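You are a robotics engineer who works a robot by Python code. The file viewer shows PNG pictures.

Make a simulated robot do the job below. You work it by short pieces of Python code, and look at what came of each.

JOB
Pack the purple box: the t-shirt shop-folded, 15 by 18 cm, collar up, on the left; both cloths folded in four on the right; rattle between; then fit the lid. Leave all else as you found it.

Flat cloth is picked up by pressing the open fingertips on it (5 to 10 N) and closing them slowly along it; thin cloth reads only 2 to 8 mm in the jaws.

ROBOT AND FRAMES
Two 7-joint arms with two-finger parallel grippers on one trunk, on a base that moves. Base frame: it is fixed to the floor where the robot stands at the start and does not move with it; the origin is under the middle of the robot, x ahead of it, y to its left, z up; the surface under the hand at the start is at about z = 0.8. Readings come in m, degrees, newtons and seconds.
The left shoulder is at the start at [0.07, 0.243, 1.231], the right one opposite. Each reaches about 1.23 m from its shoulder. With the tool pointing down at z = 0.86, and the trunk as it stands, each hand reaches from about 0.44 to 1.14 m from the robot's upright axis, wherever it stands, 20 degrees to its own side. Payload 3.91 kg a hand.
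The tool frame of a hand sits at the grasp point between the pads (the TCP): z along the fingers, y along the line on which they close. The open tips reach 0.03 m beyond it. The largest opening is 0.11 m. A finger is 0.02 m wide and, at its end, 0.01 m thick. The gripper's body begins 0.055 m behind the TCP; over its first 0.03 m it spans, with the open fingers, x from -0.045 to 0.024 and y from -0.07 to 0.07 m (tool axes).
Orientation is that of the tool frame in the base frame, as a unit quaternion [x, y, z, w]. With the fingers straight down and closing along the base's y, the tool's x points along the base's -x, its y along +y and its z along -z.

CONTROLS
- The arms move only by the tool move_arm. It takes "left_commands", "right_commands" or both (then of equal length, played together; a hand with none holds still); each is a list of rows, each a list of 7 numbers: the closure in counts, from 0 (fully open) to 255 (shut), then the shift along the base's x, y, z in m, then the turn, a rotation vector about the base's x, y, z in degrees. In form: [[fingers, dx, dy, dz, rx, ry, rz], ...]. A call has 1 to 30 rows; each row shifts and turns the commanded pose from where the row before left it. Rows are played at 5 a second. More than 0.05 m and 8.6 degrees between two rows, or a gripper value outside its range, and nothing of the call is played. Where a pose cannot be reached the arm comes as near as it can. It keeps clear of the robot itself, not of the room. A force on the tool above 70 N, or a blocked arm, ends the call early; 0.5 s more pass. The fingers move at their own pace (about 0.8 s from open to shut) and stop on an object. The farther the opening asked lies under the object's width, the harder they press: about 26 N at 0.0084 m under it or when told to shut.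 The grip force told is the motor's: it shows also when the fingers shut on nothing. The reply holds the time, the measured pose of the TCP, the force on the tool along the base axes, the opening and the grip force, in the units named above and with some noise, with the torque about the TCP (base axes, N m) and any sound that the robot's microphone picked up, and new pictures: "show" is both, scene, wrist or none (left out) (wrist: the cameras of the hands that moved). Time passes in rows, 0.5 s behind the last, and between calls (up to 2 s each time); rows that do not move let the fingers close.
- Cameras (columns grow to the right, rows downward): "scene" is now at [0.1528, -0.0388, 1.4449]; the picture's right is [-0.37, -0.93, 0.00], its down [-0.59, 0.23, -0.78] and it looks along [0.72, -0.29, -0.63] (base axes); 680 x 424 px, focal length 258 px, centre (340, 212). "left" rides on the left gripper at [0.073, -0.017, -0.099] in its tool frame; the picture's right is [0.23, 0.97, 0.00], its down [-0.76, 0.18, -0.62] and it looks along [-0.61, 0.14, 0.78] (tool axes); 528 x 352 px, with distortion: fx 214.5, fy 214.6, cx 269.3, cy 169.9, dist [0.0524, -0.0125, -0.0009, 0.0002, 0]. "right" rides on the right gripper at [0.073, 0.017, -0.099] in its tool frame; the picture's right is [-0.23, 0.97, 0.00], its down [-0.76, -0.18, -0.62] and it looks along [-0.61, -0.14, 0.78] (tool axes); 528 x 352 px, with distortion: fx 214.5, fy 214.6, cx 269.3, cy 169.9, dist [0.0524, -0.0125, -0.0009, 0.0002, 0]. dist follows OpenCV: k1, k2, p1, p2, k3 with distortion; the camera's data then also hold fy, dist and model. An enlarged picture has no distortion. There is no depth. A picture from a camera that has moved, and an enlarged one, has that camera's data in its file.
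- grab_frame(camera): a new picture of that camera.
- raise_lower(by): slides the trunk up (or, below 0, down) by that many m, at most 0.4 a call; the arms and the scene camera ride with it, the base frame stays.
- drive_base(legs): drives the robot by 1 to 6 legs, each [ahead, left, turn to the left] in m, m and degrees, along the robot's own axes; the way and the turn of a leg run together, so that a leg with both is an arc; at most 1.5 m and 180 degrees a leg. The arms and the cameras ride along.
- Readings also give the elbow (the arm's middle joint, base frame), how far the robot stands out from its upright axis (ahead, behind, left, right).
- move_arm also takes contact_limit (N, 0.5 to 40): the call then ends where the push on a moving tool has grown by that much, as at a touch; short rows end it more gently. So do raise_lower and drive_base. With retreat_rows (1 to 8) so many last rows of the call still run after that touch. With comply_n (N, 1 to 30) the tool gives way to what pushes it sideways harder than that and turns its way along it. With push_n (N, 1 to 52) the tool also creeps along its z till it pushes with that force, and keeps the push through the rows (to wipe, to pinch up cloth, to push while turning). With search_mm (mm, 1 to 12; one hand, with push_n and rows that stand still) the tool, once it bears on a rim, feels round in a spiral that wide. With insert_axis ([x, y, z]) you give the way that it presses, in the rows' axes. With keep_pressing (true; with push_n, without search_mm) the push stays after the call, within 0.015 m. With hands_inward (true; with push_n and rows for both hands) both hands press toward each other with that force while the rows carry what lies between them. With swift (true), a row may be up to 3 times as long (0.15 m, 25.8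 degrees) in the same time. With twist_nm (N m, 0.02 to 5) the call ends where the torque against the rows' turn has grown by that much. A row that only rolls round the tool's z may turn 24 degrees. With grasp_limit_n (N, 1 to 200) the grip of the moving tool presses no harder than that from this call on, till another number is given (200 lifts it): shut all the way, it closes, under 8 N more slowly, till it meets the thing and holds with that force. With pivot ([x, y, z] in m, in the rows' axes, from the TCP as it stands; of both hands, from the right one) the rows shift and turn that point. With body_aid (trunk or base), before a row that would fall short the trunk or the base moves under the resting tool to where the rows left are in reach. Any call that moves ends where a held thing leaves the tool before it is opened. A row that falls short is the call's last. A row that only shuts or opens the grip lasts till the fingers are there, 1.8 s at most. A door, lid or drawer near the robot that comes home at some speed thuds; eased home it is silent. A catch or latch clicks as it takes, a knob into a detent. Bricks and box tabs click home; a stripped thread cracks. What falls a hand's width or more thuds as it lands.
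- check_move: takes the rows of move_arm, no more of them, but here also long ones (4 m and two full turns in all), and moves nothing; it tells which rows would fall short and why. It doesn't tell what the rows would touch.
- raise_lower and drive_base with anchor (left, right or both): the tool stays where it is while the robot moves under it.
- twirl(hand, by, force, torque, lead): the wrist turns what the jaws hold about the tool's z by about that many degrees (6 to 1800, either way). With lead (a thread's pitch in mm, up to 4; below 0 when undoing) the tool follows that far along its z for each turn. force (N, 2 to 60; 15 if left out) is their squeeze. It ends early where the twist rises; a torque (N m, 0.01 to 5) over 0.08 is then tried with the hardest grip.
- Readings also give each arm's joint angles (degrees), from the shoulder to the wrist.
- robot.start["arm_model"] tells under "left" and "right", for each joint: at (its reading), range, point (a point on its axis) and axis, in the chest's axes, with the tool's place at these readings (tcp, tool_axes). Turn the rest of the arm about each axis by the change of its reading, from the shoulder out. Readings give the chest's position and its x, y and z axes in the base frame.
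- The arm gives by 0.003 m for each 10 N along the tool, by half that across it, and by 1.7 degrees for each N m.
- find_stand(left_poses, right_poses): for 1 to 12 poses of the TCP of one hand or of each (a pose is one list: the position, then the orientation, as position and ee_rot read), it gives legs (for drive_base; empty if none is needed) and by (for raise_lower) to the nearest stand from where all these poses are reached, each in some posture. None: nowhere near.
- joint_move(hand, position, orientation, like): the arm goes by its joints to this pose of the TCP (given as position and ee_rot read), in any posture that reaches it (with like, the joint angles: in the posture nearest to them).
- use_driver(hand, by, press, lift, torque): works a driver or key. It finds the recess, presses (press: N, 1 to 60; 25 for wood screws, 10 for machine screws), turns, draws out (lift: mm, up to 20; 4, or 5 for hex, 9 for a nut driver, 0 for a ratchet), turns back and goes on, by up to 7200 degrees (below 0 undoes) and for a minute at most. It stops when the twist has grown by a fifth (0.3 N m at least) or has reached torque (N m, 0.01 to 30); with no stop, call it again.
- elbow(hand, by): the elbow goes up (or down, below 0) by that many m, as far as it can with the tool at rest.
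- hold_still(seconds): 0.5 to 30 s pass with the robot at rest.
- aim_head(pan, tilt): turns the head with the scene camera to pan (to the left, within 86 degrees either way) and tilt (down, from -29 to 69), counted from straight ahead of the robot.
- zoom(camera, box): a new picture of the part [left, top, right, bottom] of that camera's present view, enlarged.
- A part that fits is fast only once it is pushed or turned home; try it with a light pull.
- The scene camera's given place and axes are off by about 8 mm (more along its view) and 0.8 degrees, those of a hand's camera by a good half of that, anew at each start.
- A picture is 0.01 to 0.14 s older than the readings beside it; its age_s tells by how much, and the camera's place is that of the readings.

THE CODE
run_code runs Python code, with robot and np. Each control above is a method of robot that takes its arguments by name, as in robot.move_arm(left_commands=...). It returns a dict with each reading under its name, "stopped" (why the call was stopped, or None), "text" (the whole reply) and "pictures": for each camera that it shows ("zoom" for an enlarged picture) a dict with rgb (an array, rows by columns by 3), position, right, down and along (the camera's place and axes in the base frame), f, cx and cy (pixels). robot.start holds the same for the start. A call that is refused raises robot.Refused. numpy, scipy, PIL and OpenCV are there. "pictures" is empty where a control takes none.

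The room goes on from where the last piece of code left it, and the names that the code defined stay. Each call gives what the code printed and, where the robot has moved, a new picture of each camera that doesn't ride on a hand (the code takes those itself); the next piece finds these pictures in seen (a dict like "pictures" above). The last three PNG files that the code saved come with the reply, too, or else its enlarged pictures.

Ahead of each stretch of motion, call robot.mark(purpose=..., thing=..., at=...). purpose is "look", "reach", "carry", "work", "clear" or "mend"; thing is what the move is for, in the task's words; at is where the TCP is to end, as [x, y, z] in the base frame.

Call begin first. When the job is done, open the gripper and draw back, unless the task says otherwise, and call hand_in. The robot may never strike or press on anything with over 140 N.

Request:
begin()

```text
The code runs in /workdir/runs/start0.
t: 0.0
left_position: [0.8852, 0.0648, 1.2089]
left_ee_rot: [0.0, 1.0, 0.001, 0.0]
left_wrist_force: [0.0, 0.0, 0.0]
left_ft_torque: [0.0, 0.0, 0.0]
left_opening: 0.11
left_finger_force: 0.1
left_joint angles: [84.0, 22.2, -60.3, 81.2, 78.9, -115.7, 54.9]
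left_elbow: [0.582, 0.417, 1.196]
right_position: [0.4047, -0.875, 1.2832]
right_ee_rot: [0.0, 1.0, 0.0, -0.001]
right_wrist_force: [0.0, 0.0, 0.0]
right_ft_torque: [0.0, 0.0, 0.0]
right_opening: 0.11
right_finger_force: 0.0
right_joint angles: [104.0, 15.0, 72.2, 96.6, 75.1, 102.1, 64.8]
right_elbow: [0.565, -0.417, 1.367]
trunk travel left (down, up): [-0.676, 0.264]
robot x, y, heading: [0.0002, 0.001, -0.0]
stands out: [0.95, 0.27, 0.51, 0.94]
chest position: [0.0131, -0.0031, 1.2306]
chest axes: [[0.9999, 0.0, -0.0106], [0.0, 1.0, 0.0025], [0.0106, -0.0025, 0.9999]]
head pan, tilt: [-21.9, 38.5]
at 0 s; pictures: scene
```

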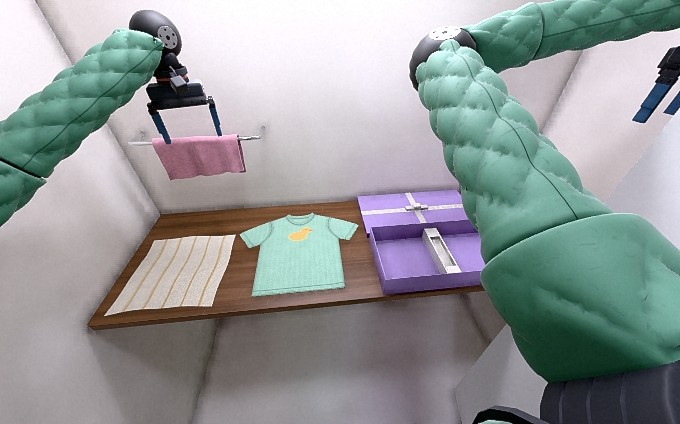

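```python
import numpy as np, cv2
from PIL import Image
print(robot.start.keys())
print(robot.start['arm_model'])
def save(p,name,scale=1):
    im=Image.fromarray(p['rgb'])
    if scale!=1: im=im.resize((int(im.width*scale),int(im.height*scale)),Image.LANCZOS)
    im.save(name)
s0=robot.grab_frame(camera='scene')['pictures']['scene']
print({k:v for k,v in s0.items() if k!='rgb'})
l=robot.grab_frame(camera='left')['pictures']['left']
r=robot.grab_frame(camera='right')['pictures']['right']
print({k:v for k,v in l.items() if k!='rgb'})
save(s0,'s.png',2);save(l,'l.png',2);save(r,'r.png',2)
```

```text
dict_keys(['stopped', 'text', 't', 'left_position', 'left_ee_rot', 'left_wrist_force', 'left_ft_torque', 'left_opening', 'left_finger_force', 'left_joint angles', 'left_elbow', 'right_position', 'right_ee_rot', 'right_wrist_force', 'right_ft_torque', 'right_opening', 'right_finger_force', 'right_joint angles', 'right_elbow', 'trunk travel left (down, up)', 'robot x, y, heading', 'stands out', 'chest position', 'chest axes', 'head pan, tilt', 'pictures', 'arm_model'])
{'left': {'at': [83.98, 22.24, -60.25, 81.25, 78.87, -115.66, 54.86], 'range': [[-66.0, 170.0], [-23.0, 147.0], [-147.0, 147.0], [2.0, 144.0], [-164.0, 164.0], [-115.0, 115.0], [-172.0, 172.0]], 'point': [[0.0569, 0.159, 0.001], [0.0569, 0.2456, 0.0008], [0.2064, 0.307, -0.0136], [0.5691, 0.4204, -0.0297], [0.6822, 0.3213, 0.0357], [0.8553, 0.0716, 0.1871], [0.8564, 0.0715, 0.1321]], 'axis': [[0.0, -1.0, 0.0025], [0.0943, 0.0025, 0.9955], [-0.9215, -0.3783, 0.0883], [0.1051, -0.4615, -0.8809], [-0.5098, 0.7355, -0.4461], [-0.8175, -0.5758, -0.0151], [-0.0207, 0.0032, 0.9998]], 'slides': [False, False, False, False, False, False, False], 'tcp': [0.8592, 0.071, -0.0028], 'tool_axes': [[-0.9998, -0.0003, -0.0207], [-0.0002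, 1.0, -0.0033], [0.0207, -0.0032, -0.9998]]}, 'right': {'at': [104.0, 15.0, 72.19, 96.6, 75.12, 102.14, 64.78], 'range': [[-66.0, 170.0], [-23.0, 147.0], [-147.0, 147.0], [2.0, 144.0], [-164.0, 164.0], [-115.0, 115.0], [-172.0, 172.0]], 'point': [[0.0569, -0.1527, 0.0018], [0.0569, -0.2394, 0.002], [0.2085, -0.2813, 0.0416], [0.5506, -0.4132, 0.1429], [0.5165, -0.5677, 0.1859], [0.3736, -0.8675, 0.256], [0.3746, -0.8678, 0.201]], 'axis': [[0.0, -1.0, 0.0025], [0.2522, -0.0025, -0.9677], [0.9347, -0.2583, 0.2443], [0.1635, -0.2978, -0.9405], [-0.421, -0.8833, 0.2065], [0.9043, -0.4265, 0.0192], [0.019, -0.0047, -0.9998]], 'slides': [False, False, False, False, False, False, False], 'tcp': [0.3772, -0.8684, 0.066], 'tool_axes': [[-0.9998, 0.0005, -0.019], [0.0006, 1.0, -0.0047], [0.019, -0.0047, -0.9998]]}}
{'position': array([ 0.1528, -0.0388,  1.4449]), 'right': array([-0.3729, -0.9279,  0.0016]), 'down': array([-0.5854,  0.2339, -0.7763]), 'along': array([ 0.7199, -0.2904, -0.6304]), 'f': 257.7, 'cx': 340.0, 'cy': 212.0, 'age_s': 0.032}
{'position': array([0.8121, 0.0473, 1.3075]), 'right': array([-0.2277,  0.9737,  0.0023]), 'down': array([0.7612, 0.1765, 0.624 ]), 'along': array([ 0.6072,  0.1439, -0.7813]), 'f': 214.5, 'cx': 269.3, 'cy': 169.9, 'fy': 214.6, 'dist': array([ 0.0524, -0.0125, -0.0009,  0.0002,  0.    ]), 'model': 'radial', 'age_s': 0.054}
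at 0 s; pictures: s.png, l.png, r.png
```

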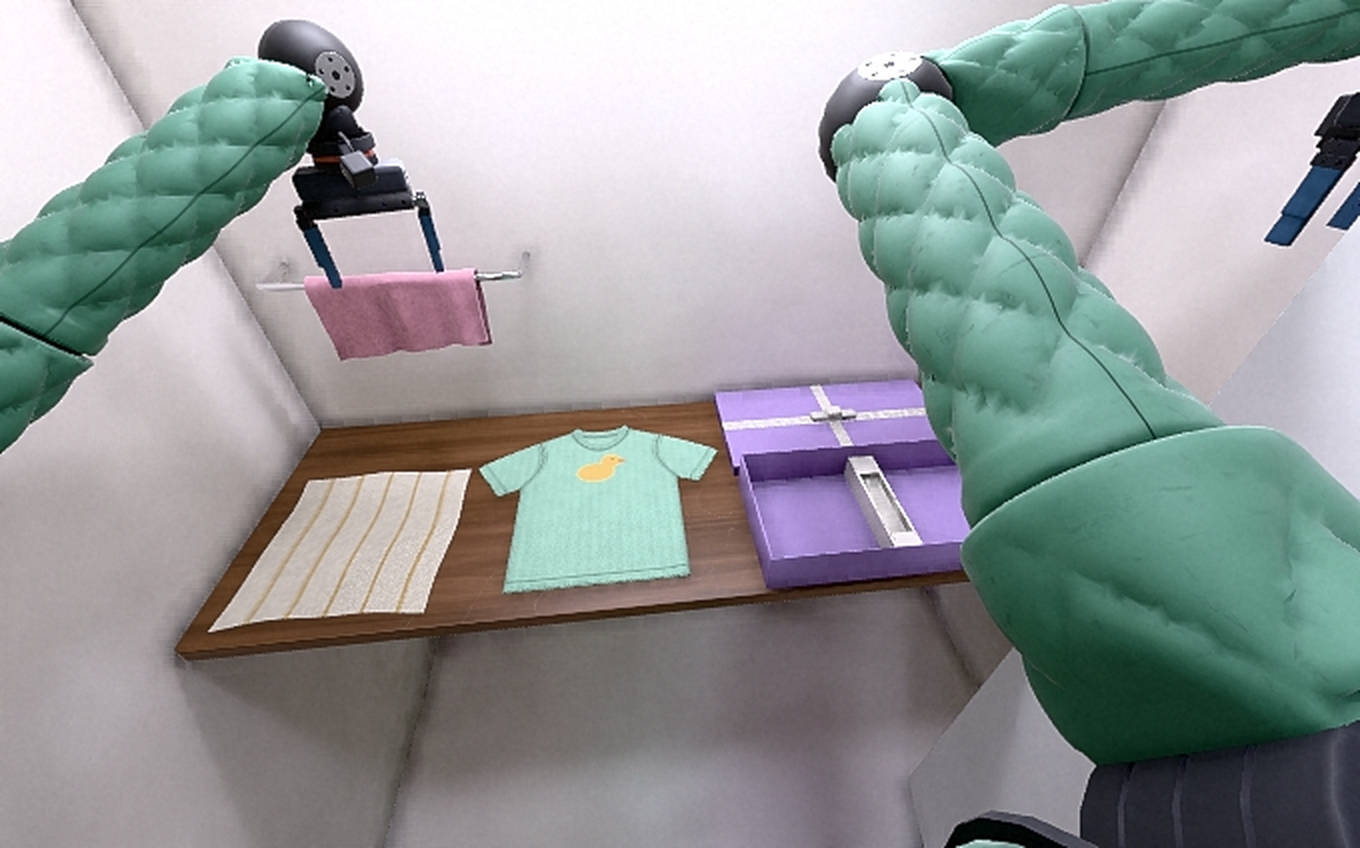

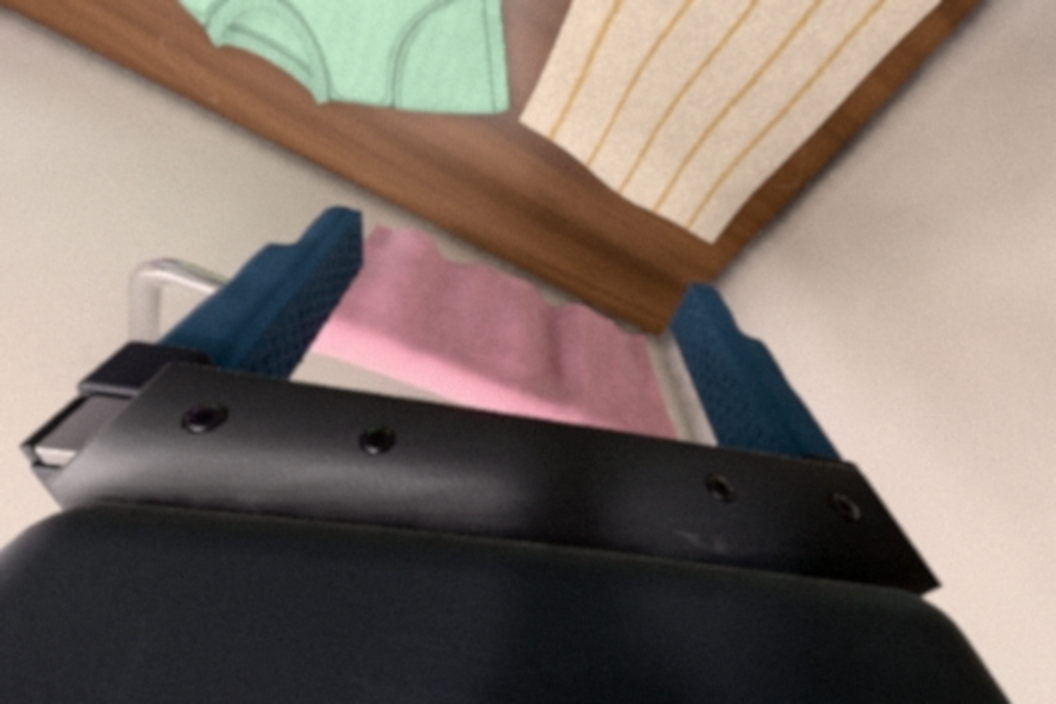

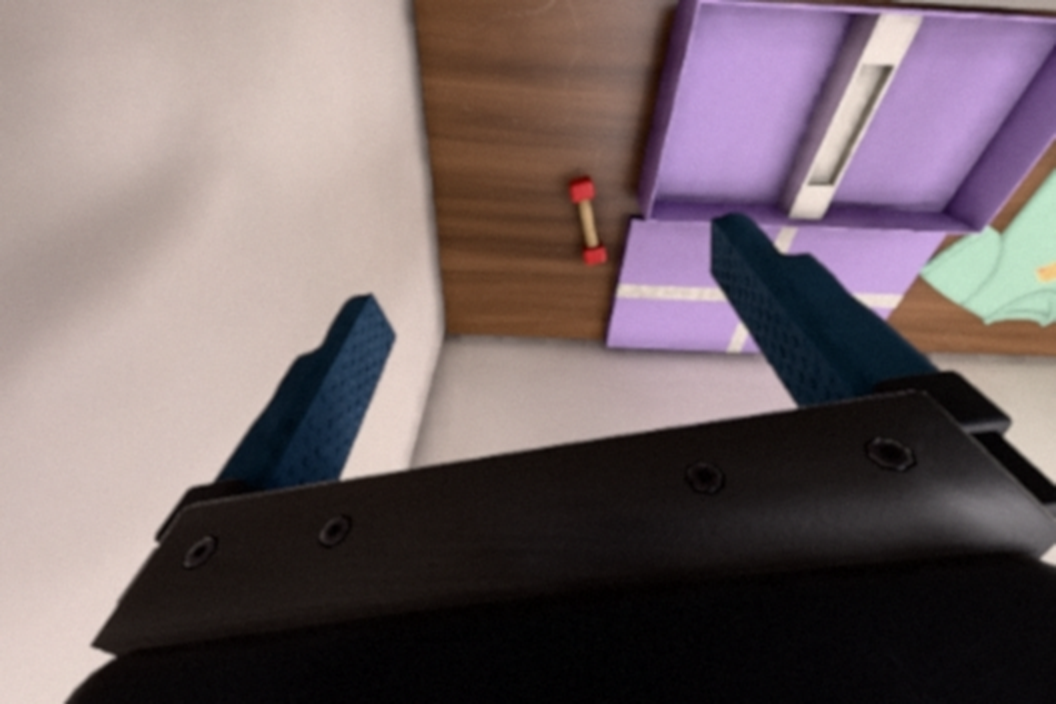

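```python
def zoom(cam,box,name):
    p=robot.zoom(camera=cam,box=box)['pictures']['zoom']
    Image.fromarray(p['rgb']).save(name); return p
z1=zoom('scene',[80,205,260,335],'z1.png')
z2=zoom('scene',[120,110,280,200],'z2.png')
z3=zoom('scene',[220,195,380,310],'z3.png')
print({k:v for k,v in z1.items() if k!='rgb'},z1['rgb'].shape)
```

```text
{'position': array([ 0.1528, -0.0388,  1.4449]), 'right': array([-0.3729, -0.9279,  0.0016]), 'down': array([-0.5854,  0.2339, -0.7763]), 'along': array([ 0.7199, -0.2904, -0.6304]), 'f': 840.6, 'cx': 894.5, 'cy': 22.8, 'age_s': 0.032} (424, 680, 3)
at 0 s; pictures: z1.png, z2.png, z3.png
```

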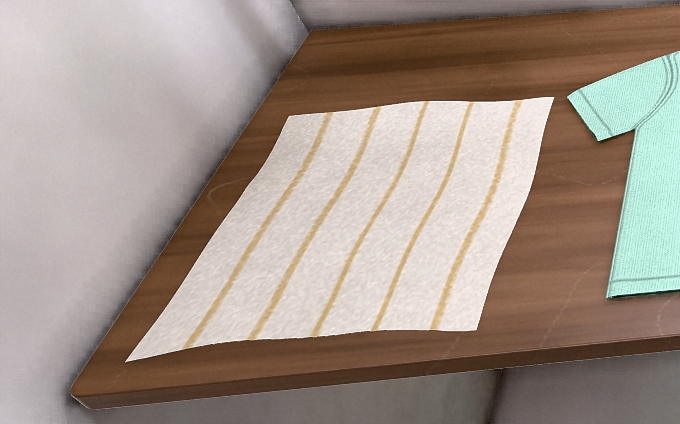

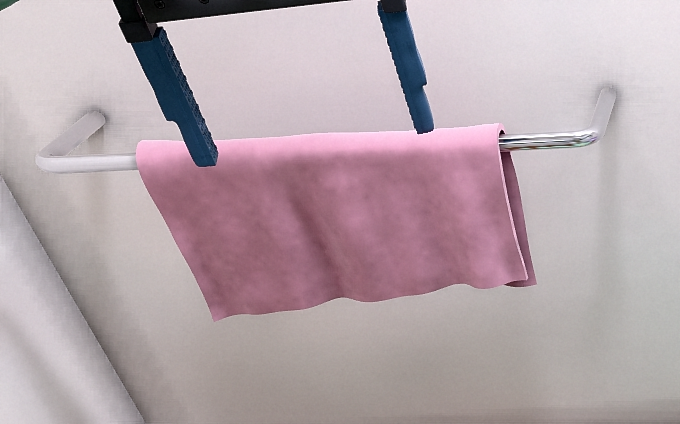

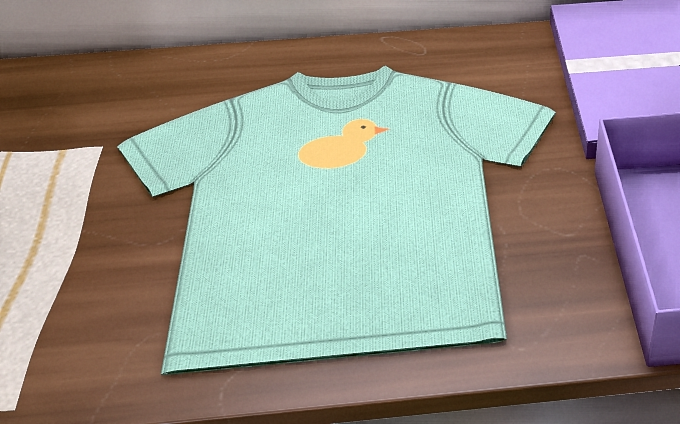

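```python
def ray(p,u,v):
    x=(u-p['cx'])/p['f']; y=(v-p['cy'])/p.get('fy',p['f'])
    if 'dist' in p and p['dist'] is not None:
        K=np.array([[p['f'],0,p['cx']],[0,p.get('fy',p['f']),p['cy']],[0,0,1]])
        x,y=cv2.undistortPoints(np.array([[[u,v]]],float),K,np.array(p['dist']))[0,0]
    d=np.array(p['along'])+x*np.array(p['right'])+y*np.array(p['down'])
    return np.array(p['position']),d/np.linalg.norm(d)
def onz(p,u,v,z):
    o,d=ray(p,u,v); return o+d*(z-o[2])/d[2]
def proj(p,P):
    P=np.asarray(P,float); q=P-np.array(p['position'])
    zz=q@np.array(p['along']); x=q@np.array(p['right'])/zz; y=q@np.array(p['down'])/zz
    if 'dist' in p and p['dist'] is not None:
        k1,k2,p1,p2,k3=p['dist']; r2=np.minimum(x*x+y*y,4.0); rad=1+k1*r2+k2*r2*r2+k3*r2**3
        x,y=x*rad+2*p1*x*y+p2*(r2+2*x*x), y*rad+p1*(r2+2*y*y)+2*p2*x*y
    u=p['f']*x+p['cx']; v=p.get('fy',p['f'])*y+p['cy']
    u=np.where(zz>0,u,-1e4); v=np.where(zz>0,v,-1e4)
    return np.stack([u,v],-1)
def tri(obs):
    A=np.zeros((3,3));b=np.zeros(3);rs=[]
    for p,u,v in obs:
        o,d=ray(p,u,v);M=np.eye(3)-np.outer(d,d);A+=M;b+=M@o;rs.append((o,M))
    X=np.linalg.solve(A,b)
    return X,[round(float(np.linalg.norm(M@(X-o))),4) for o,M in rs]
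def top(p,z,xr,yr,res=0.001,name=None,grid=0.05,pts=None):
    xs=np.arange(xr[1],xr[0],-res); ys=np.arange(yr[1],yr[0],-res)
    Y,X=np.meshgrid(ys,xs); uv=proj(p,np.stack([X,Y,np.full_like(X,z)],-1)).astype(np.float32)
    im=cv2.remap(p['rgb'],uv[...,0],uv[...,1],cv2.INTER_CUBIC)
    im=np.ascontiguousarray(im)
    if grid:
        ov=im.copy()
        for x in np.arange(np.ceil(xr[0]/grid)*grid,xr[1],grid):
            r=int(round((xr[1]-x)/res)); cv2.line(ov,(0,r),(im.shape[1],r),(0,0,255),1)
        for y in np.arange(np.ceil(yr[0]/grid)*grid,yr[1],grid):
            c=int(round((yr[1]-y)/res)); cv2.line(ov,(c,0),(c,im.shape[0]),(0,0,255),1)
        im=cv2.addWeighted(ov,0.3,im,0.7,0)
        for x in np.arange(np.ceil(xr[0]/grid)*grid,xr[1],grid):
            r=int(round((xr[1]-x)/res)); cv2.putText(im,'%.2f'%x,(0,r-2),cv2.FONT_HERSHEY_SIMPLEX,0.38,(255,255,0),1)
        for y in np.arange(np.ceil(yr[0]/grid)*grid,yr[1],grid):
            c=int(round((yr[1]-y)/res)); cv2.putText(im,'%.2f'%y,(c-14,12),cv2.FONT_HERSHEY_SIMPLEX,0.35,(255,0,0),1)
    if pts is not None:
        for q in pts: cv2.circle(im,(int(round((yr[1]-q[1])/res)),int(round((xr[1]-q[0])/res))),3,(255,0,0),-1)
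    if name: Image.fromarray(im).save(name)
    return im
np.set_printoptions(precision=4,suppress=True)
top(s0,0.8,(0.3,1.3),(-1.2,0.5),0.00125,'t1.png',0.1)
top(r,0.8,(0.3,1.3),(-1.3,0.0),0.00125,'t2.png',0.1)
top(l,0.8,(0.3,1.3),(-0.7,0.6),0.00125,'t3.png',0.1);
```

```text
at 0 s; pictures: t1.png, t2.png, t3.png
```

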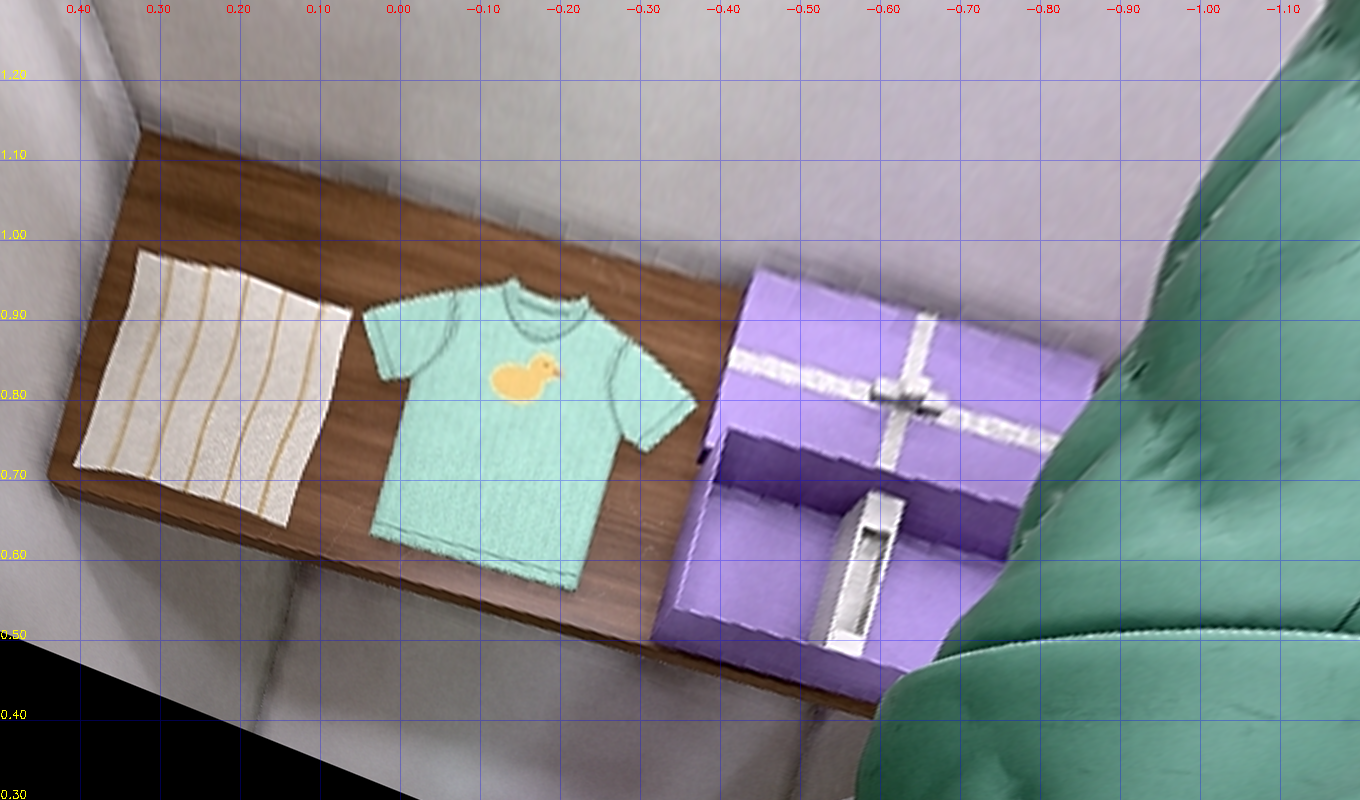

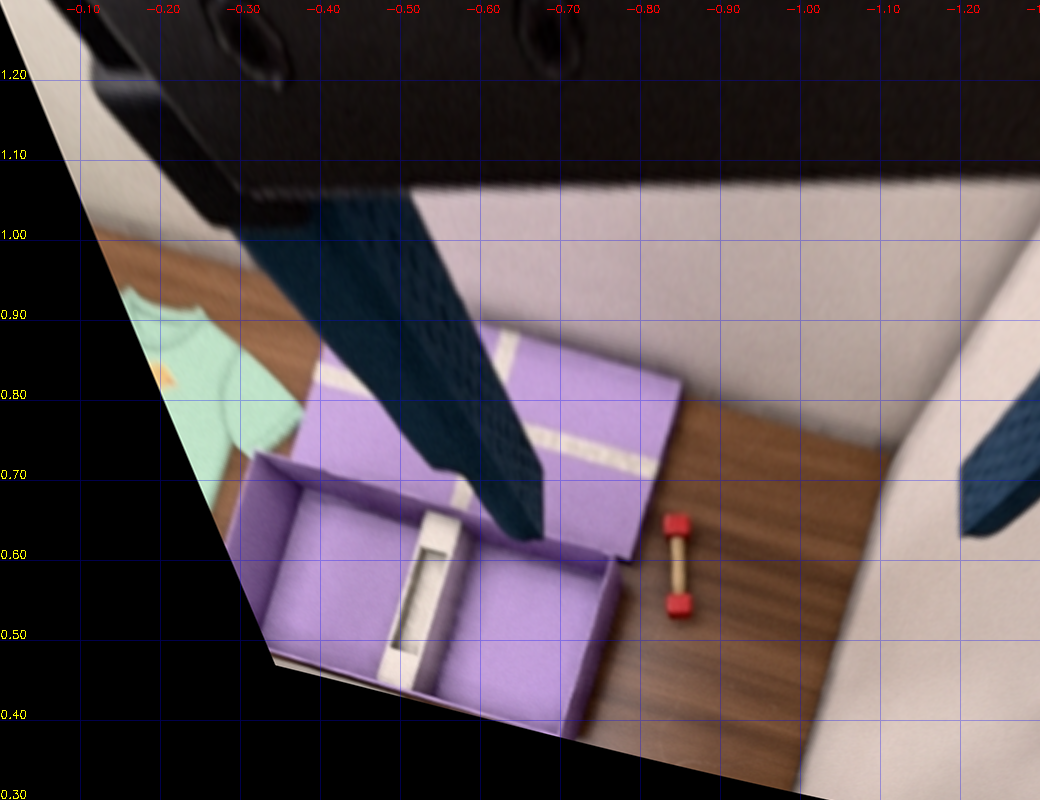

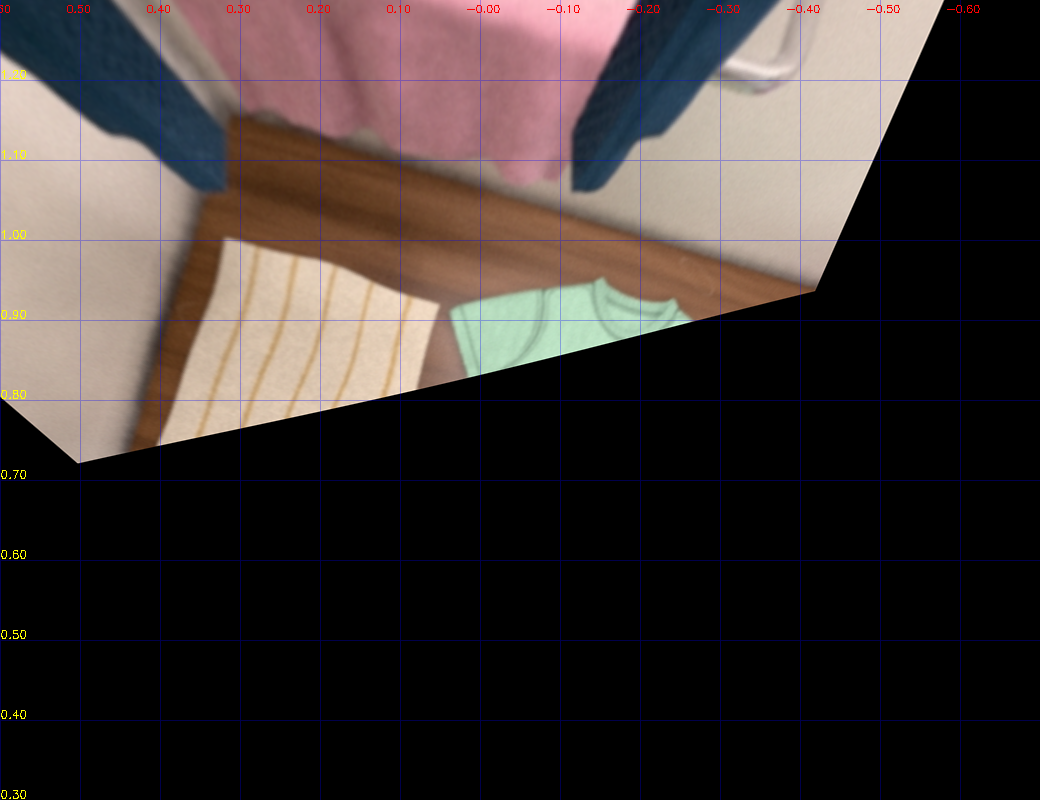

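```python
robot.mark(purpose='look',thing='alcove walls and cloths',at=[0.885,0.065,1.209])
a=robot.aim_head(pan=45,tilt=35); sL=a['pictures']['scene']; save(sL,'sL.png',2)
a=robot.aim_head(pan=-70,tilt=45); sR=a['pictures']['scene']; save(sR,'sR.png',2)
print(a['text'])
```

```text
t: 4.1
left_position: [0.8848, 0.0651, 1.2086]
left_ee_rot: [0.0, 1.0, 0.002, -0.001]
left_wrist_force: [-0.1, -0.2, 0.0]
left_ft_torque: [0.04, -0.01, 0.0]
left_opening: 0.11
left_finger_force: 0.1
left_joint angles: [84.0, 22.3, -60.3, 81.3, 78.9, -115.7, 54.9]
left_elbow: [0.582, 0.418, 1.196]
right_position: [0.4048, -0.8745, 1.2831]
right_ee_rot: [0.0, 1.0, 0.001, -0.002]
right_wrist_force: [0.0, -0.1, -0.2]
right_ft_torque: [0.01, 0.0, 0.0]
right_opening: 0.11
right_finger_force: 0.0
right_joint angles: [104.0, 15.0, 72.2, 96.6, 75.1, 102.2, 64.8]
right_elbow: [0.565, -0.416, 1.366]
trunk travel left (down, up): [-0.676, 0.264]
robot x, y, heading: [0.0002, 0.001, -0.0]
stands out: [0.95, 0.27, 0.51, 0.94]
chest position: [0.0131, -0.0031, 1.2306]
chest axes: [[0.9999, 0.0, -0.0106], [0.0, 1.0, 0.0026], [0.0106, -0.0026, 0.9999]]
head pan, tilt: [-70.0, 45.0]
at 4 s; pictures: scene, sL.png, sR.png
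```

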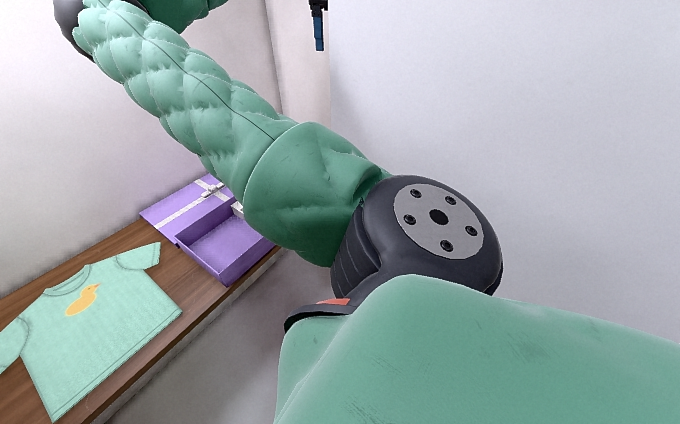

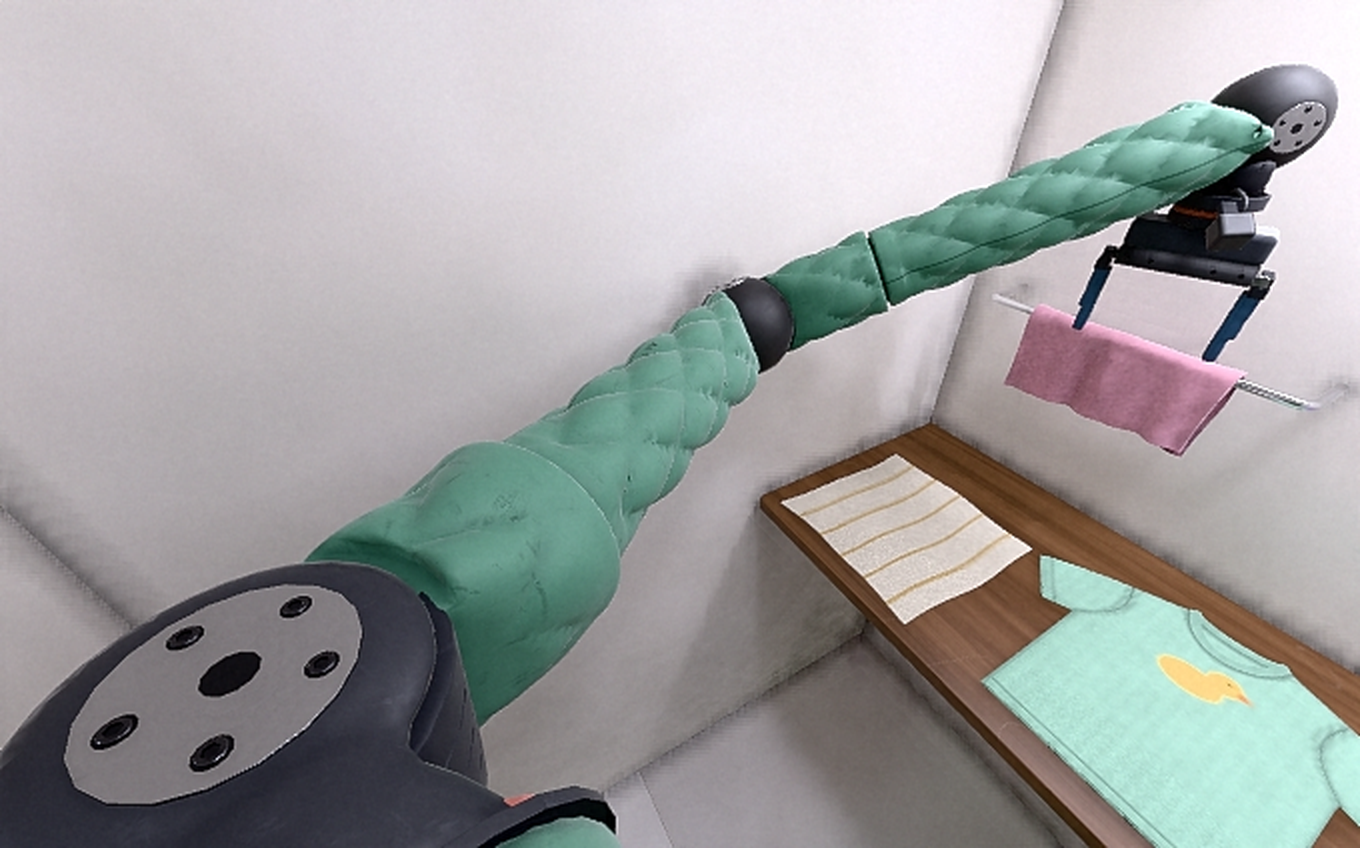

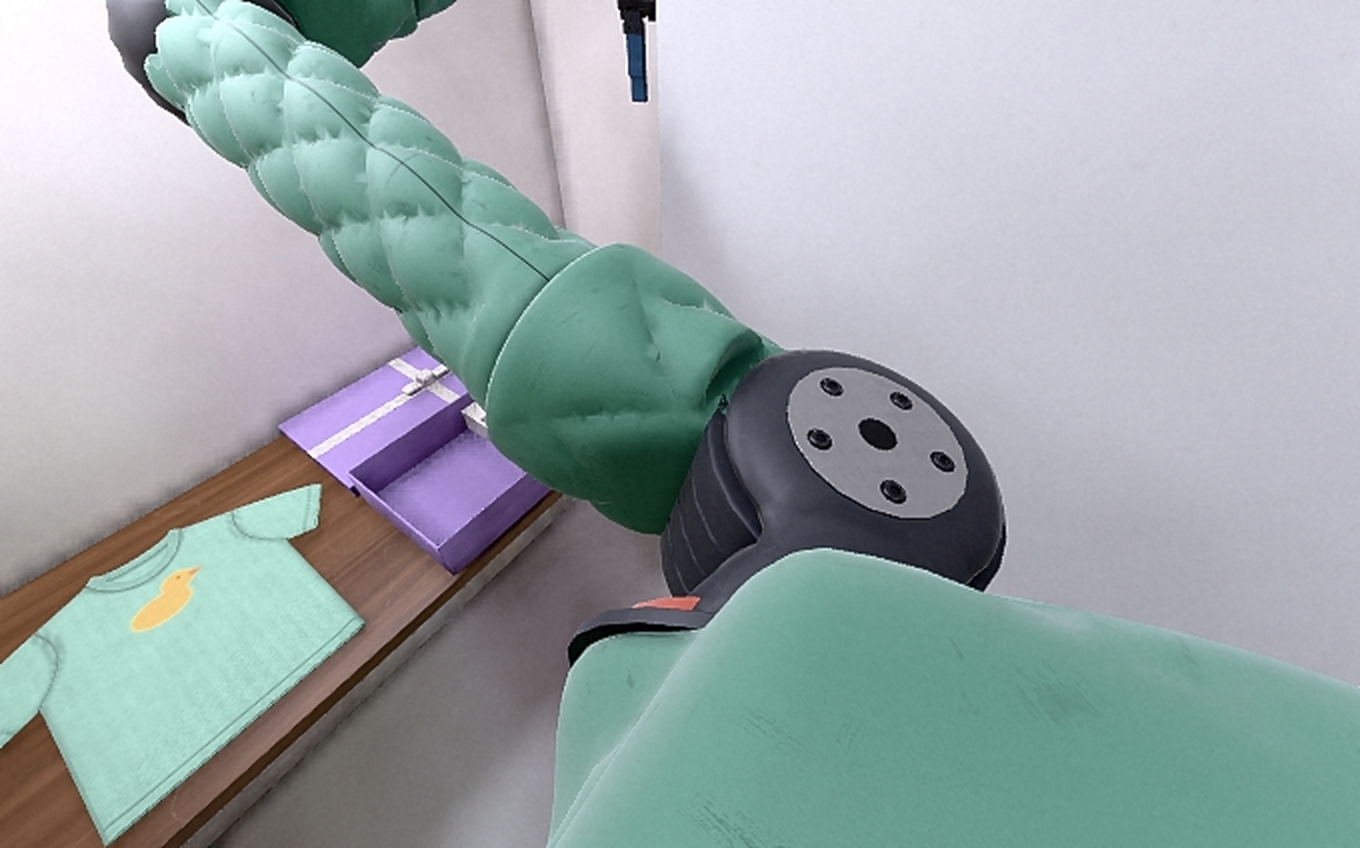

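```python
ang=np.radians(-15.0)
print('block corner floor',onz(s0,455,388,0),onz(s0,462,423,0))
for v in (10,60,120): 
    o,d=ray(sR,329.5,v); print(o,np.degrees(np.arctan2(d[1],d[0])))
for uv in ((680,115),(609,200),(505,328)):
    o,d=ray(s0,*uv); print(o,np.degrees(np.arctan2(d[1],d[0])))
print('left wall floor',onz(sL,432,318,0),onz(sL,305,395,0))
o,d=ray(sL,0,254);print(np.degrees(np.arctan2(d[1],d[0])));o,d=ray(sL,65,312);print(np.degrees(np.arctan2(d[1],d[0])))
print('floor back',onz(s0,218,318,0),onz(s0,194,423,0),onz(s0,465,297,0),onz(s0,488,340,0))
# table corners
print(onz(z1,70,394,.8),onz(z1,311,29,.8))
print('cloth corner',tri([(z1,554,97),(l,520/2,120/2)]),tri([(z1,288,116),(l,712/2,243/2)]))
print('sleeve',tri([(z3,117,146),(l,509/2,111/2)]),tri([(z3,556,111),(r,920/2,271/2)]))
print('collar',tri([(z3,297,72),(l,322/2,103/2)]),tri([(z3,387,66),(l,216/2,46/2),(r,988/2,323/2)]))
zr1=zoom('right',[270,0,528,180],'z1.png')
zl1=zoom('left',[40,90,380,240],'z2.png')
```

```text
block corner floor [ 0.3443 -0.7174  0.    ] [ 0.2259 -0.6534  0.    ]
[ 0.0957 -0.087   1.435 ] -68.1670999906054
[ 0.0957 -0.087   1.435 ] -68.01086989919988
[ 0.0957 -0.087   1.435 ] -67.76400358727938
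[ 0.1528 -0.0388  1.4449] -74.3740764406845
[ 0.1528 -0.0388  1.4449] -74.25981997796211
[ 0.1528 -0.0388  1.4449] -74.39551144870174
left wall floor [1.1702 0.3204 0.    ] [0.3634 0.5539 0.    ]
106.4098384527614
106.15949790437786
floor back [1.1495 0.3338 0.    ] [0.6681 0.448  0.    ] [ 0.7172 -1.121   0.    ] [ 0.4588 -1.0454 -0.    ]
[0.7    0.4395 0.8   ] [1.1389 0.3209 0.8   ]
cloth corner (array([0.9215, 0.0571, 0.789 ]), [0.0036, 0.0036]) (array([1.0129, 0.3358, 0.7758]), [0.0026, 0.0026])
sleeve (array([0.9155, 0.0438, 0.7905]), [0.0035, 0.0035]) (array([ 0.792 , -0.3729,  0.796 ]), [0.0025, 0.0025])
collar (array([ 0.9518, -0.1449,  0.8002]), [0.0031, 0.0031]) (array([ 0.9266, -0.2383,  0.7956]), [0.0039, 0.0043, 0.0043])
at 4 s; pictures: z1.png, z2.png
```

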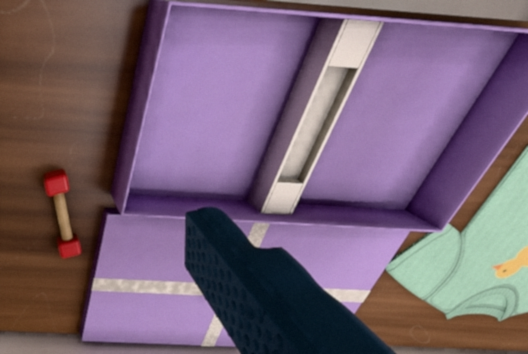

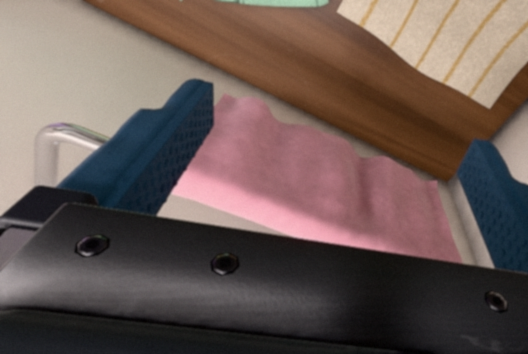

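```python
from scipy.spatial.transform import Rotation as Rot
A=np.radians(-15.2)
E1=np.array([np.cos(A),np.sin(A),0]);E2=np.array([-np.sin(A),np.cos(A),0]);E3=np.array([0,0,1.])
T=np.stack([E1,E2,E3],1)
def W(u,v=None,z=None):
    return T@(np.array(u,float) if v is None else np.array([u,v,z],float))
def U(P): return np.asarray(P,float)@T
def onu(p,a,b,u):
    o,d=ray(p,a,b); return o+d*(u-o@E1)/(d@E1)
print('table',U(onz(z1,70,394,.795)),U(onz(z1,311,29,.795)),U(onz(z3,0,60,.795)),U(onz(z3,550,23,.795)),U(onz(z3,300,413,.795)),U(onz(z3,679,374,.795)))
for uu in (1.015,1.03):
    m1=onu(z2,610,93,uu);m2=onu(z2,97,118,uu);print('mounts',U(m1),U(m2))
    zr=(m1[2]+m2[2])/2
    print('bends',U(onz(z2,592,138,zr)),U(onz(z2,45,163,zr)))
print(U(tri([(z2,596,137),(zl1,48,137)])[0]))
print('door',U([0.3443,-0.7174,0]),U([0.2259,-0.6534,0]))
print('elbows',U(robot.start['left_elbow']),U(robot.start['right_elbow']),U(robot.start['left_position']),U(robot.start['right_position']))
def topU(p,z,ur,vr,res=0.001,name=None,grid=0.05,pts=None):
    q=dict(p)
    for k in ('position','right','down','along'): q[k]=U(p[k])
    return top(q,z,ur,vr,res,name,grid,pts)
topU(z3,0.797,(0.54,1.04),(-0.25,0.35),0.0006,'t1.png')
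c=robot.check_move(left_commands=[[0,-0.05,-0.1,-0.2,0,0,0]]);print(c)
z4=zoom('scene',[0,330,120,424],'z2.png');z5=zoom('scene',[60,230,180,310],'z3.png')
```

```text
table [0.5634 0.6124 0.795 ] [1.0216 0.613  0.795 ] [1.0177 0.4343 0.795 ] [ 1.0157 -0.1711  0.795 ] [0.5567 0.0955 0.795 ] [ 0.5561 -0.1943  0.795 ]
mounts [1.015  0.1546 1.1273] [1.015  0.5291 1.1244]
bends [0.9326 0.1584 1.1258] [0.9318 0.525  1.1258]
mounts [1.03   0.1573 1.1217] [1.03   0.5383 1.1188]
bends [0.9462 0.1612 1.1202] [0.9454 0.5341 1.1202]
[0.9449 0.1542 1.1268]
door [ 0.5203 -0.602   0.    ] [ 0.3893 -0.5713  0.    ]
elbows [0.4523 0.555  1.196 ] [ 0.6546 -0.2543  1.367 ] [0.8372 0.2946 1.2089] [ 0.62   -0.7383  1.2832]
{'stopped': None, 'text': 'every row is in reach', 'every row is in reach': '', 'pictures': {}}
at 4 s; pictures: scene, t1.png, z2.png, z3.png
```

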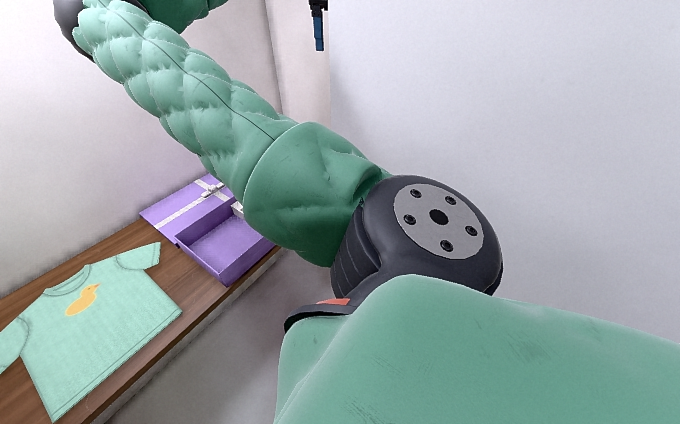

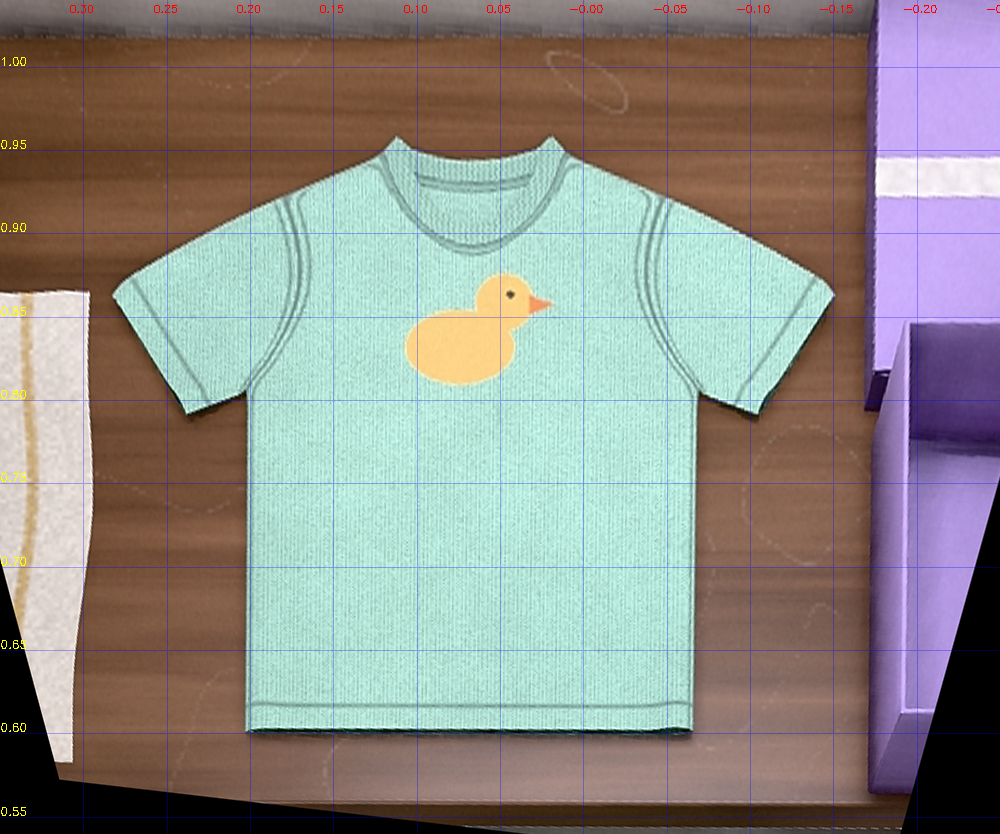

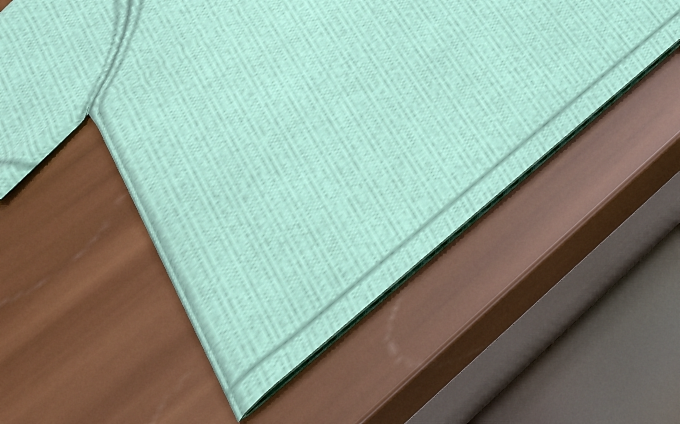

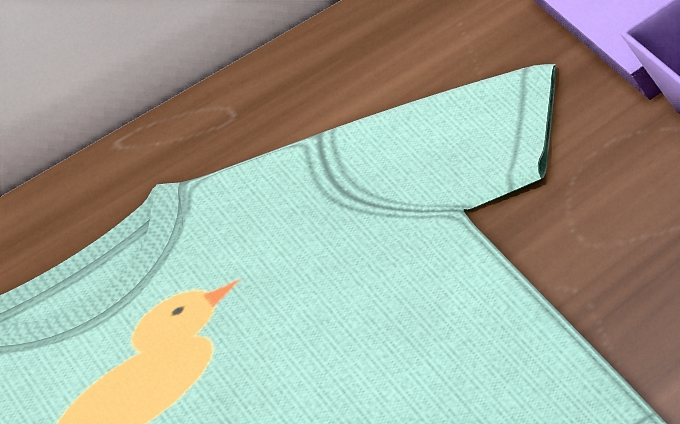

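```python
from scipy.optimize import least_squares
AM=robot.start['arm_model']
def fk(hand,q,cp,cR):
    m=AM[hand]; R=np.eye(3); t=np.zeros(3); pts=[]
    for i in range(7):
        p=np.array(m['point'][i]); a=np.array(m['axis'][i]); a=a/np.linalg.norm(a)
        pts.append(R@p+t)
        Ri=Rot.from_rotvec(a*np.radians(q[i]-m['at'][i])).as_matrix()
        t=R@(p-Ri@p)+t; R=R@Ri
    tcp=R@np.array(m['tcp'])+t; Rt=R@np.array(m['tool_axes']).T
    return cR@tcp+cp, cR@Rt, np.array([cR@p+cp for p in pts])
def chest(a): return np.array(a['chest position']),np.array(a['chest axes']).T
cp0,cR0=chest(robot.start)
for h in ('left','right'):
    p,R,pts=fk(h,robot.start[h+'_joint angles'],cp0,cR0); print(p,Rot.from_matrix(R).as_quat(),pts[[1,3,5]])
R0=np.diag([-1.,1,-1])
def ori(yaw=0,pitch=0,roll=0):
    # yaw about tool axis first (about up), then pitch (fingers to +u), then roll (fingers to +v); table frame
    return T@Rot.from_euler('x',roll,degrees=True).as_matrix()@Rot.from_euler('y',-pitch,degrees=True).as_matrix()@Rot.from_euler('z',yaw,degrees=True).as_matrix()@R0
def ik(hand,P,R,cp,cR,q0,j3=None,w=1e-4):
    lo,hi=np.array(AM[hand]['range']).T
    def f(q):
        p,Rr,_=fk(hand,q,cp,cR)
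        e=[*(p-P),*(0.3*Rot.from_matrix(Rr@R.T).as_rotvec())]
        e+= [0.001*(q[2]-j3)] if j3 is not None else list(w*0.1*(q-q0))
        return e
    s=least_squares(f,np.clip(q0,lo+1e-3,hi-1e-3),bounds=(lo,hi))
    return s.x,np.linalg.norm(s.fun[:6])
cpN=W(0.07,0.02,1.45); cRN=T.copy()
for h,v,yaw in (('left',0.166,-90),('right',-0.034,90)):
  for yw in (yaw,-yaw):
   for (u,z,pt) in ((0.91,0.83,0),(0.75,1.0,0),(0.93,1.1,70),(0.57,0.82,60)):
    for j3 in (-20,-50):
        best=None
        for q0 in ([50,10,j3,70,30,-70,0],[50,10,j3,70,-30,70,0]):
            q,e=ik(h,W(u,v,z),ori(yw,pt),cpN,cRN,np.array(q0,float),j3)
            if best is None or e<best[1]-1e-4 or (e<1e-3 and abs(q[4])<abs(best[0][4])): best=(q,e)
        q,e=best
        print(h,yw,u,z,pt,np.round(q),round(e,4),U(fk(h,q,cpN,cRN)[2][3]))
```

```text
[0.8722 0.0676 1.2187] [-0.0004  1.      0.0001  0.0045] [[0.07   0.2425 1.2314]
 [0.582  0.417  1.1961]
 [0.8705 0.0675 1.4086]]
[ 0.3909 -0.8718  1.2903] [ 0.0005  1.     -0.0013  0.0039] [[ 0.07   -0.2425  1.2314]
 [ 0.5652 -0.4167  1.3666]
 [ 0.3894 -0.8713  1.4804]]
left -90 0.91 0.83 0 [ 30.   5. -20.  69.  14. -96. -73.] 0.0 [0.4284 0.3008 1.0017]
left -90 0.91 0.83 0 [ 40.  20. -50.  69.  41. -87. -56.] 0.0 [0.4822 0.4205 1.0718]
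left -90 0.75 1.0 0 [  24.   21.  -31.  107.   33. -115.  -52.] 0.0041 [0.3727 0.4393 0.9999]
left -90 0.75 1.0 0 [  37.   33.  -50.  106.   50. -104.  -38.] 0.0 [0.429  0.5372 1.0919]
left -90 0.93 1.1 70 [ 18.  10. -20. 105. -12. -54. -63.] 0.0 [0.3341 0.3473 0.9566]
left -90 0.93 1.1 70 [ 35.  33. -50. 105. -10. -60. -28.] 0.0 [0.421  0.5326 1.0819]
left -90 0.57 0.82 60 [-24.  11. -20. 116. -32. -37. -50.] 0.0 [-0.0552  0.3587  0.9488]
left -90 0.57 0.82 60 [ -5.  37. -50. 116. -39. -57. -14.] 0.0 [0.1135 0.5638 0.9983]
left 90 0.91 0.83 0 [ 30.   5. -20.  69.  14. -96. 107.] 0.0 [0.4283 0.3008 1.0016]
left 90 0.91 0.83 0 [ 40.  20. -50.  69.  41. -87. 124.] 0.0 [0.4821 0.4205 1.0718]
left 90 0.75 1.0 0 [  24.   21.  -31.  107. -147.  115.  -52.] 0.0041 [0.3725 0.4396 1.    ]
left 90 0.75 1.0 0 [  37.   33.  -50.  106.   50. -104.  142.] 0.0 [0.4289 0.5372 1.0919]
left 90 0.93 1.1 70 [ 18.  10. -20. 105. -12. -54. 117.] 0.0 [0.3341 0.3473 0.9566]
left 90 0.93 1.1 70 [ 35.  33. -50. 105. -10. -60. 152.] 0.0 [0.421  0.5326 1.0819]
left 90 0.57 0.82 60 [-24.  11. -20. 116. -32. -37. 130.] 0.0 [-0.0552  0.3587  0.9488]
left 90 0.57 0.82 60 [ -5.  37. -50. 116. -39. -57. 166.] 0.0 [0.1134 0.5638 0.9983]
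right 90 0.91 0.83 0 [ 30.  -2. -20.  66.   9. -96. -71.] 0.0 [ 0.4352 -0.1917  1.0071]
right 90 0.91 0.83 0 [ 40.  13. -50.  66.  38. -88. -54.] 0.0 [ 0.4957 -0.3109  1.0655]
right 90 0.75 1.0 0 [  27.   15.  -36.  104.   31. -115.  -47.] 0.0062 [ 0.3969 -0.338   0.9972]
right 90 0.75 1.0 0 [  36.   24.  -50.  104.   45. -108.  -35.] 0.0 [ 0.4498 -0.4136  1.0624]
right 90 0.93 1.1 70 [ 18.  -0. -20. 102. -20. -54. -66.] 0.0 [ 0.3322 -0.2036  0.9506]
right 90 0.93 1.1 70 [ 35.  24. -50. 102. -14. -64. -31.] 0.0 [ 0.4406 -0.41    1.0532]
right 90 0.57 0.82 60 [-26.  -2. -20. 114. -37. -35. -58.] 0.0 [-0.069  -0.1899  0.9475]
right 90 0.57 0.82 60 [ -6.  26. -50. 114. -42. -59. -20.] 0.0 [ 0.1041 -0.4317  0.9538]
right -90 0.91 0.83 0 [ 30.  -2. -20.  66.   9. -96. 109.] 0.0 [ 0.4352 -0.1917  1.0071]
right -90 0.91 0.83 0 [ 40.  13. -50.  66.  38. -88. 126.] 0.0 [ 0.4956 -0.3109  1.0654]
right -90 0.75 1.0 0 [  27.   15.  -36.  104. -149.  115.  -47.] 0.0062 [ 0.3968 -0.3381  0.9972]
right -90 0.75 1.0 0 [  36.   24.  -50.  104.   45. -108.  145.] 0.0 [ 0.4498 -0.4135  1.0624]
right -90 0.93 1.1 70 [ 18.  -0. -20. 102. -20. -54. 114.] 0.0 [ 0.3322 -0.2035  0.9506]
right -90 0.93 1.1 70 [ 35.  23. -50. 102. -14. -64. 149.] 0.0 [ 0.4406 -0.4099  1.0531]
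right -90 0.57 0.82 60 [-26.  -2. -20. 114. -37. -35. 122.] 0.0 [-0.0691 -0.1898  0.9475]
right -90 0.57 0.82 60 [ -6.  26. -50. 114. -42. -59. 160.] 0.0 [ 0.104  -0.4316  0.9538]
at 4 s; pictures: none, as the robot has not moved
```

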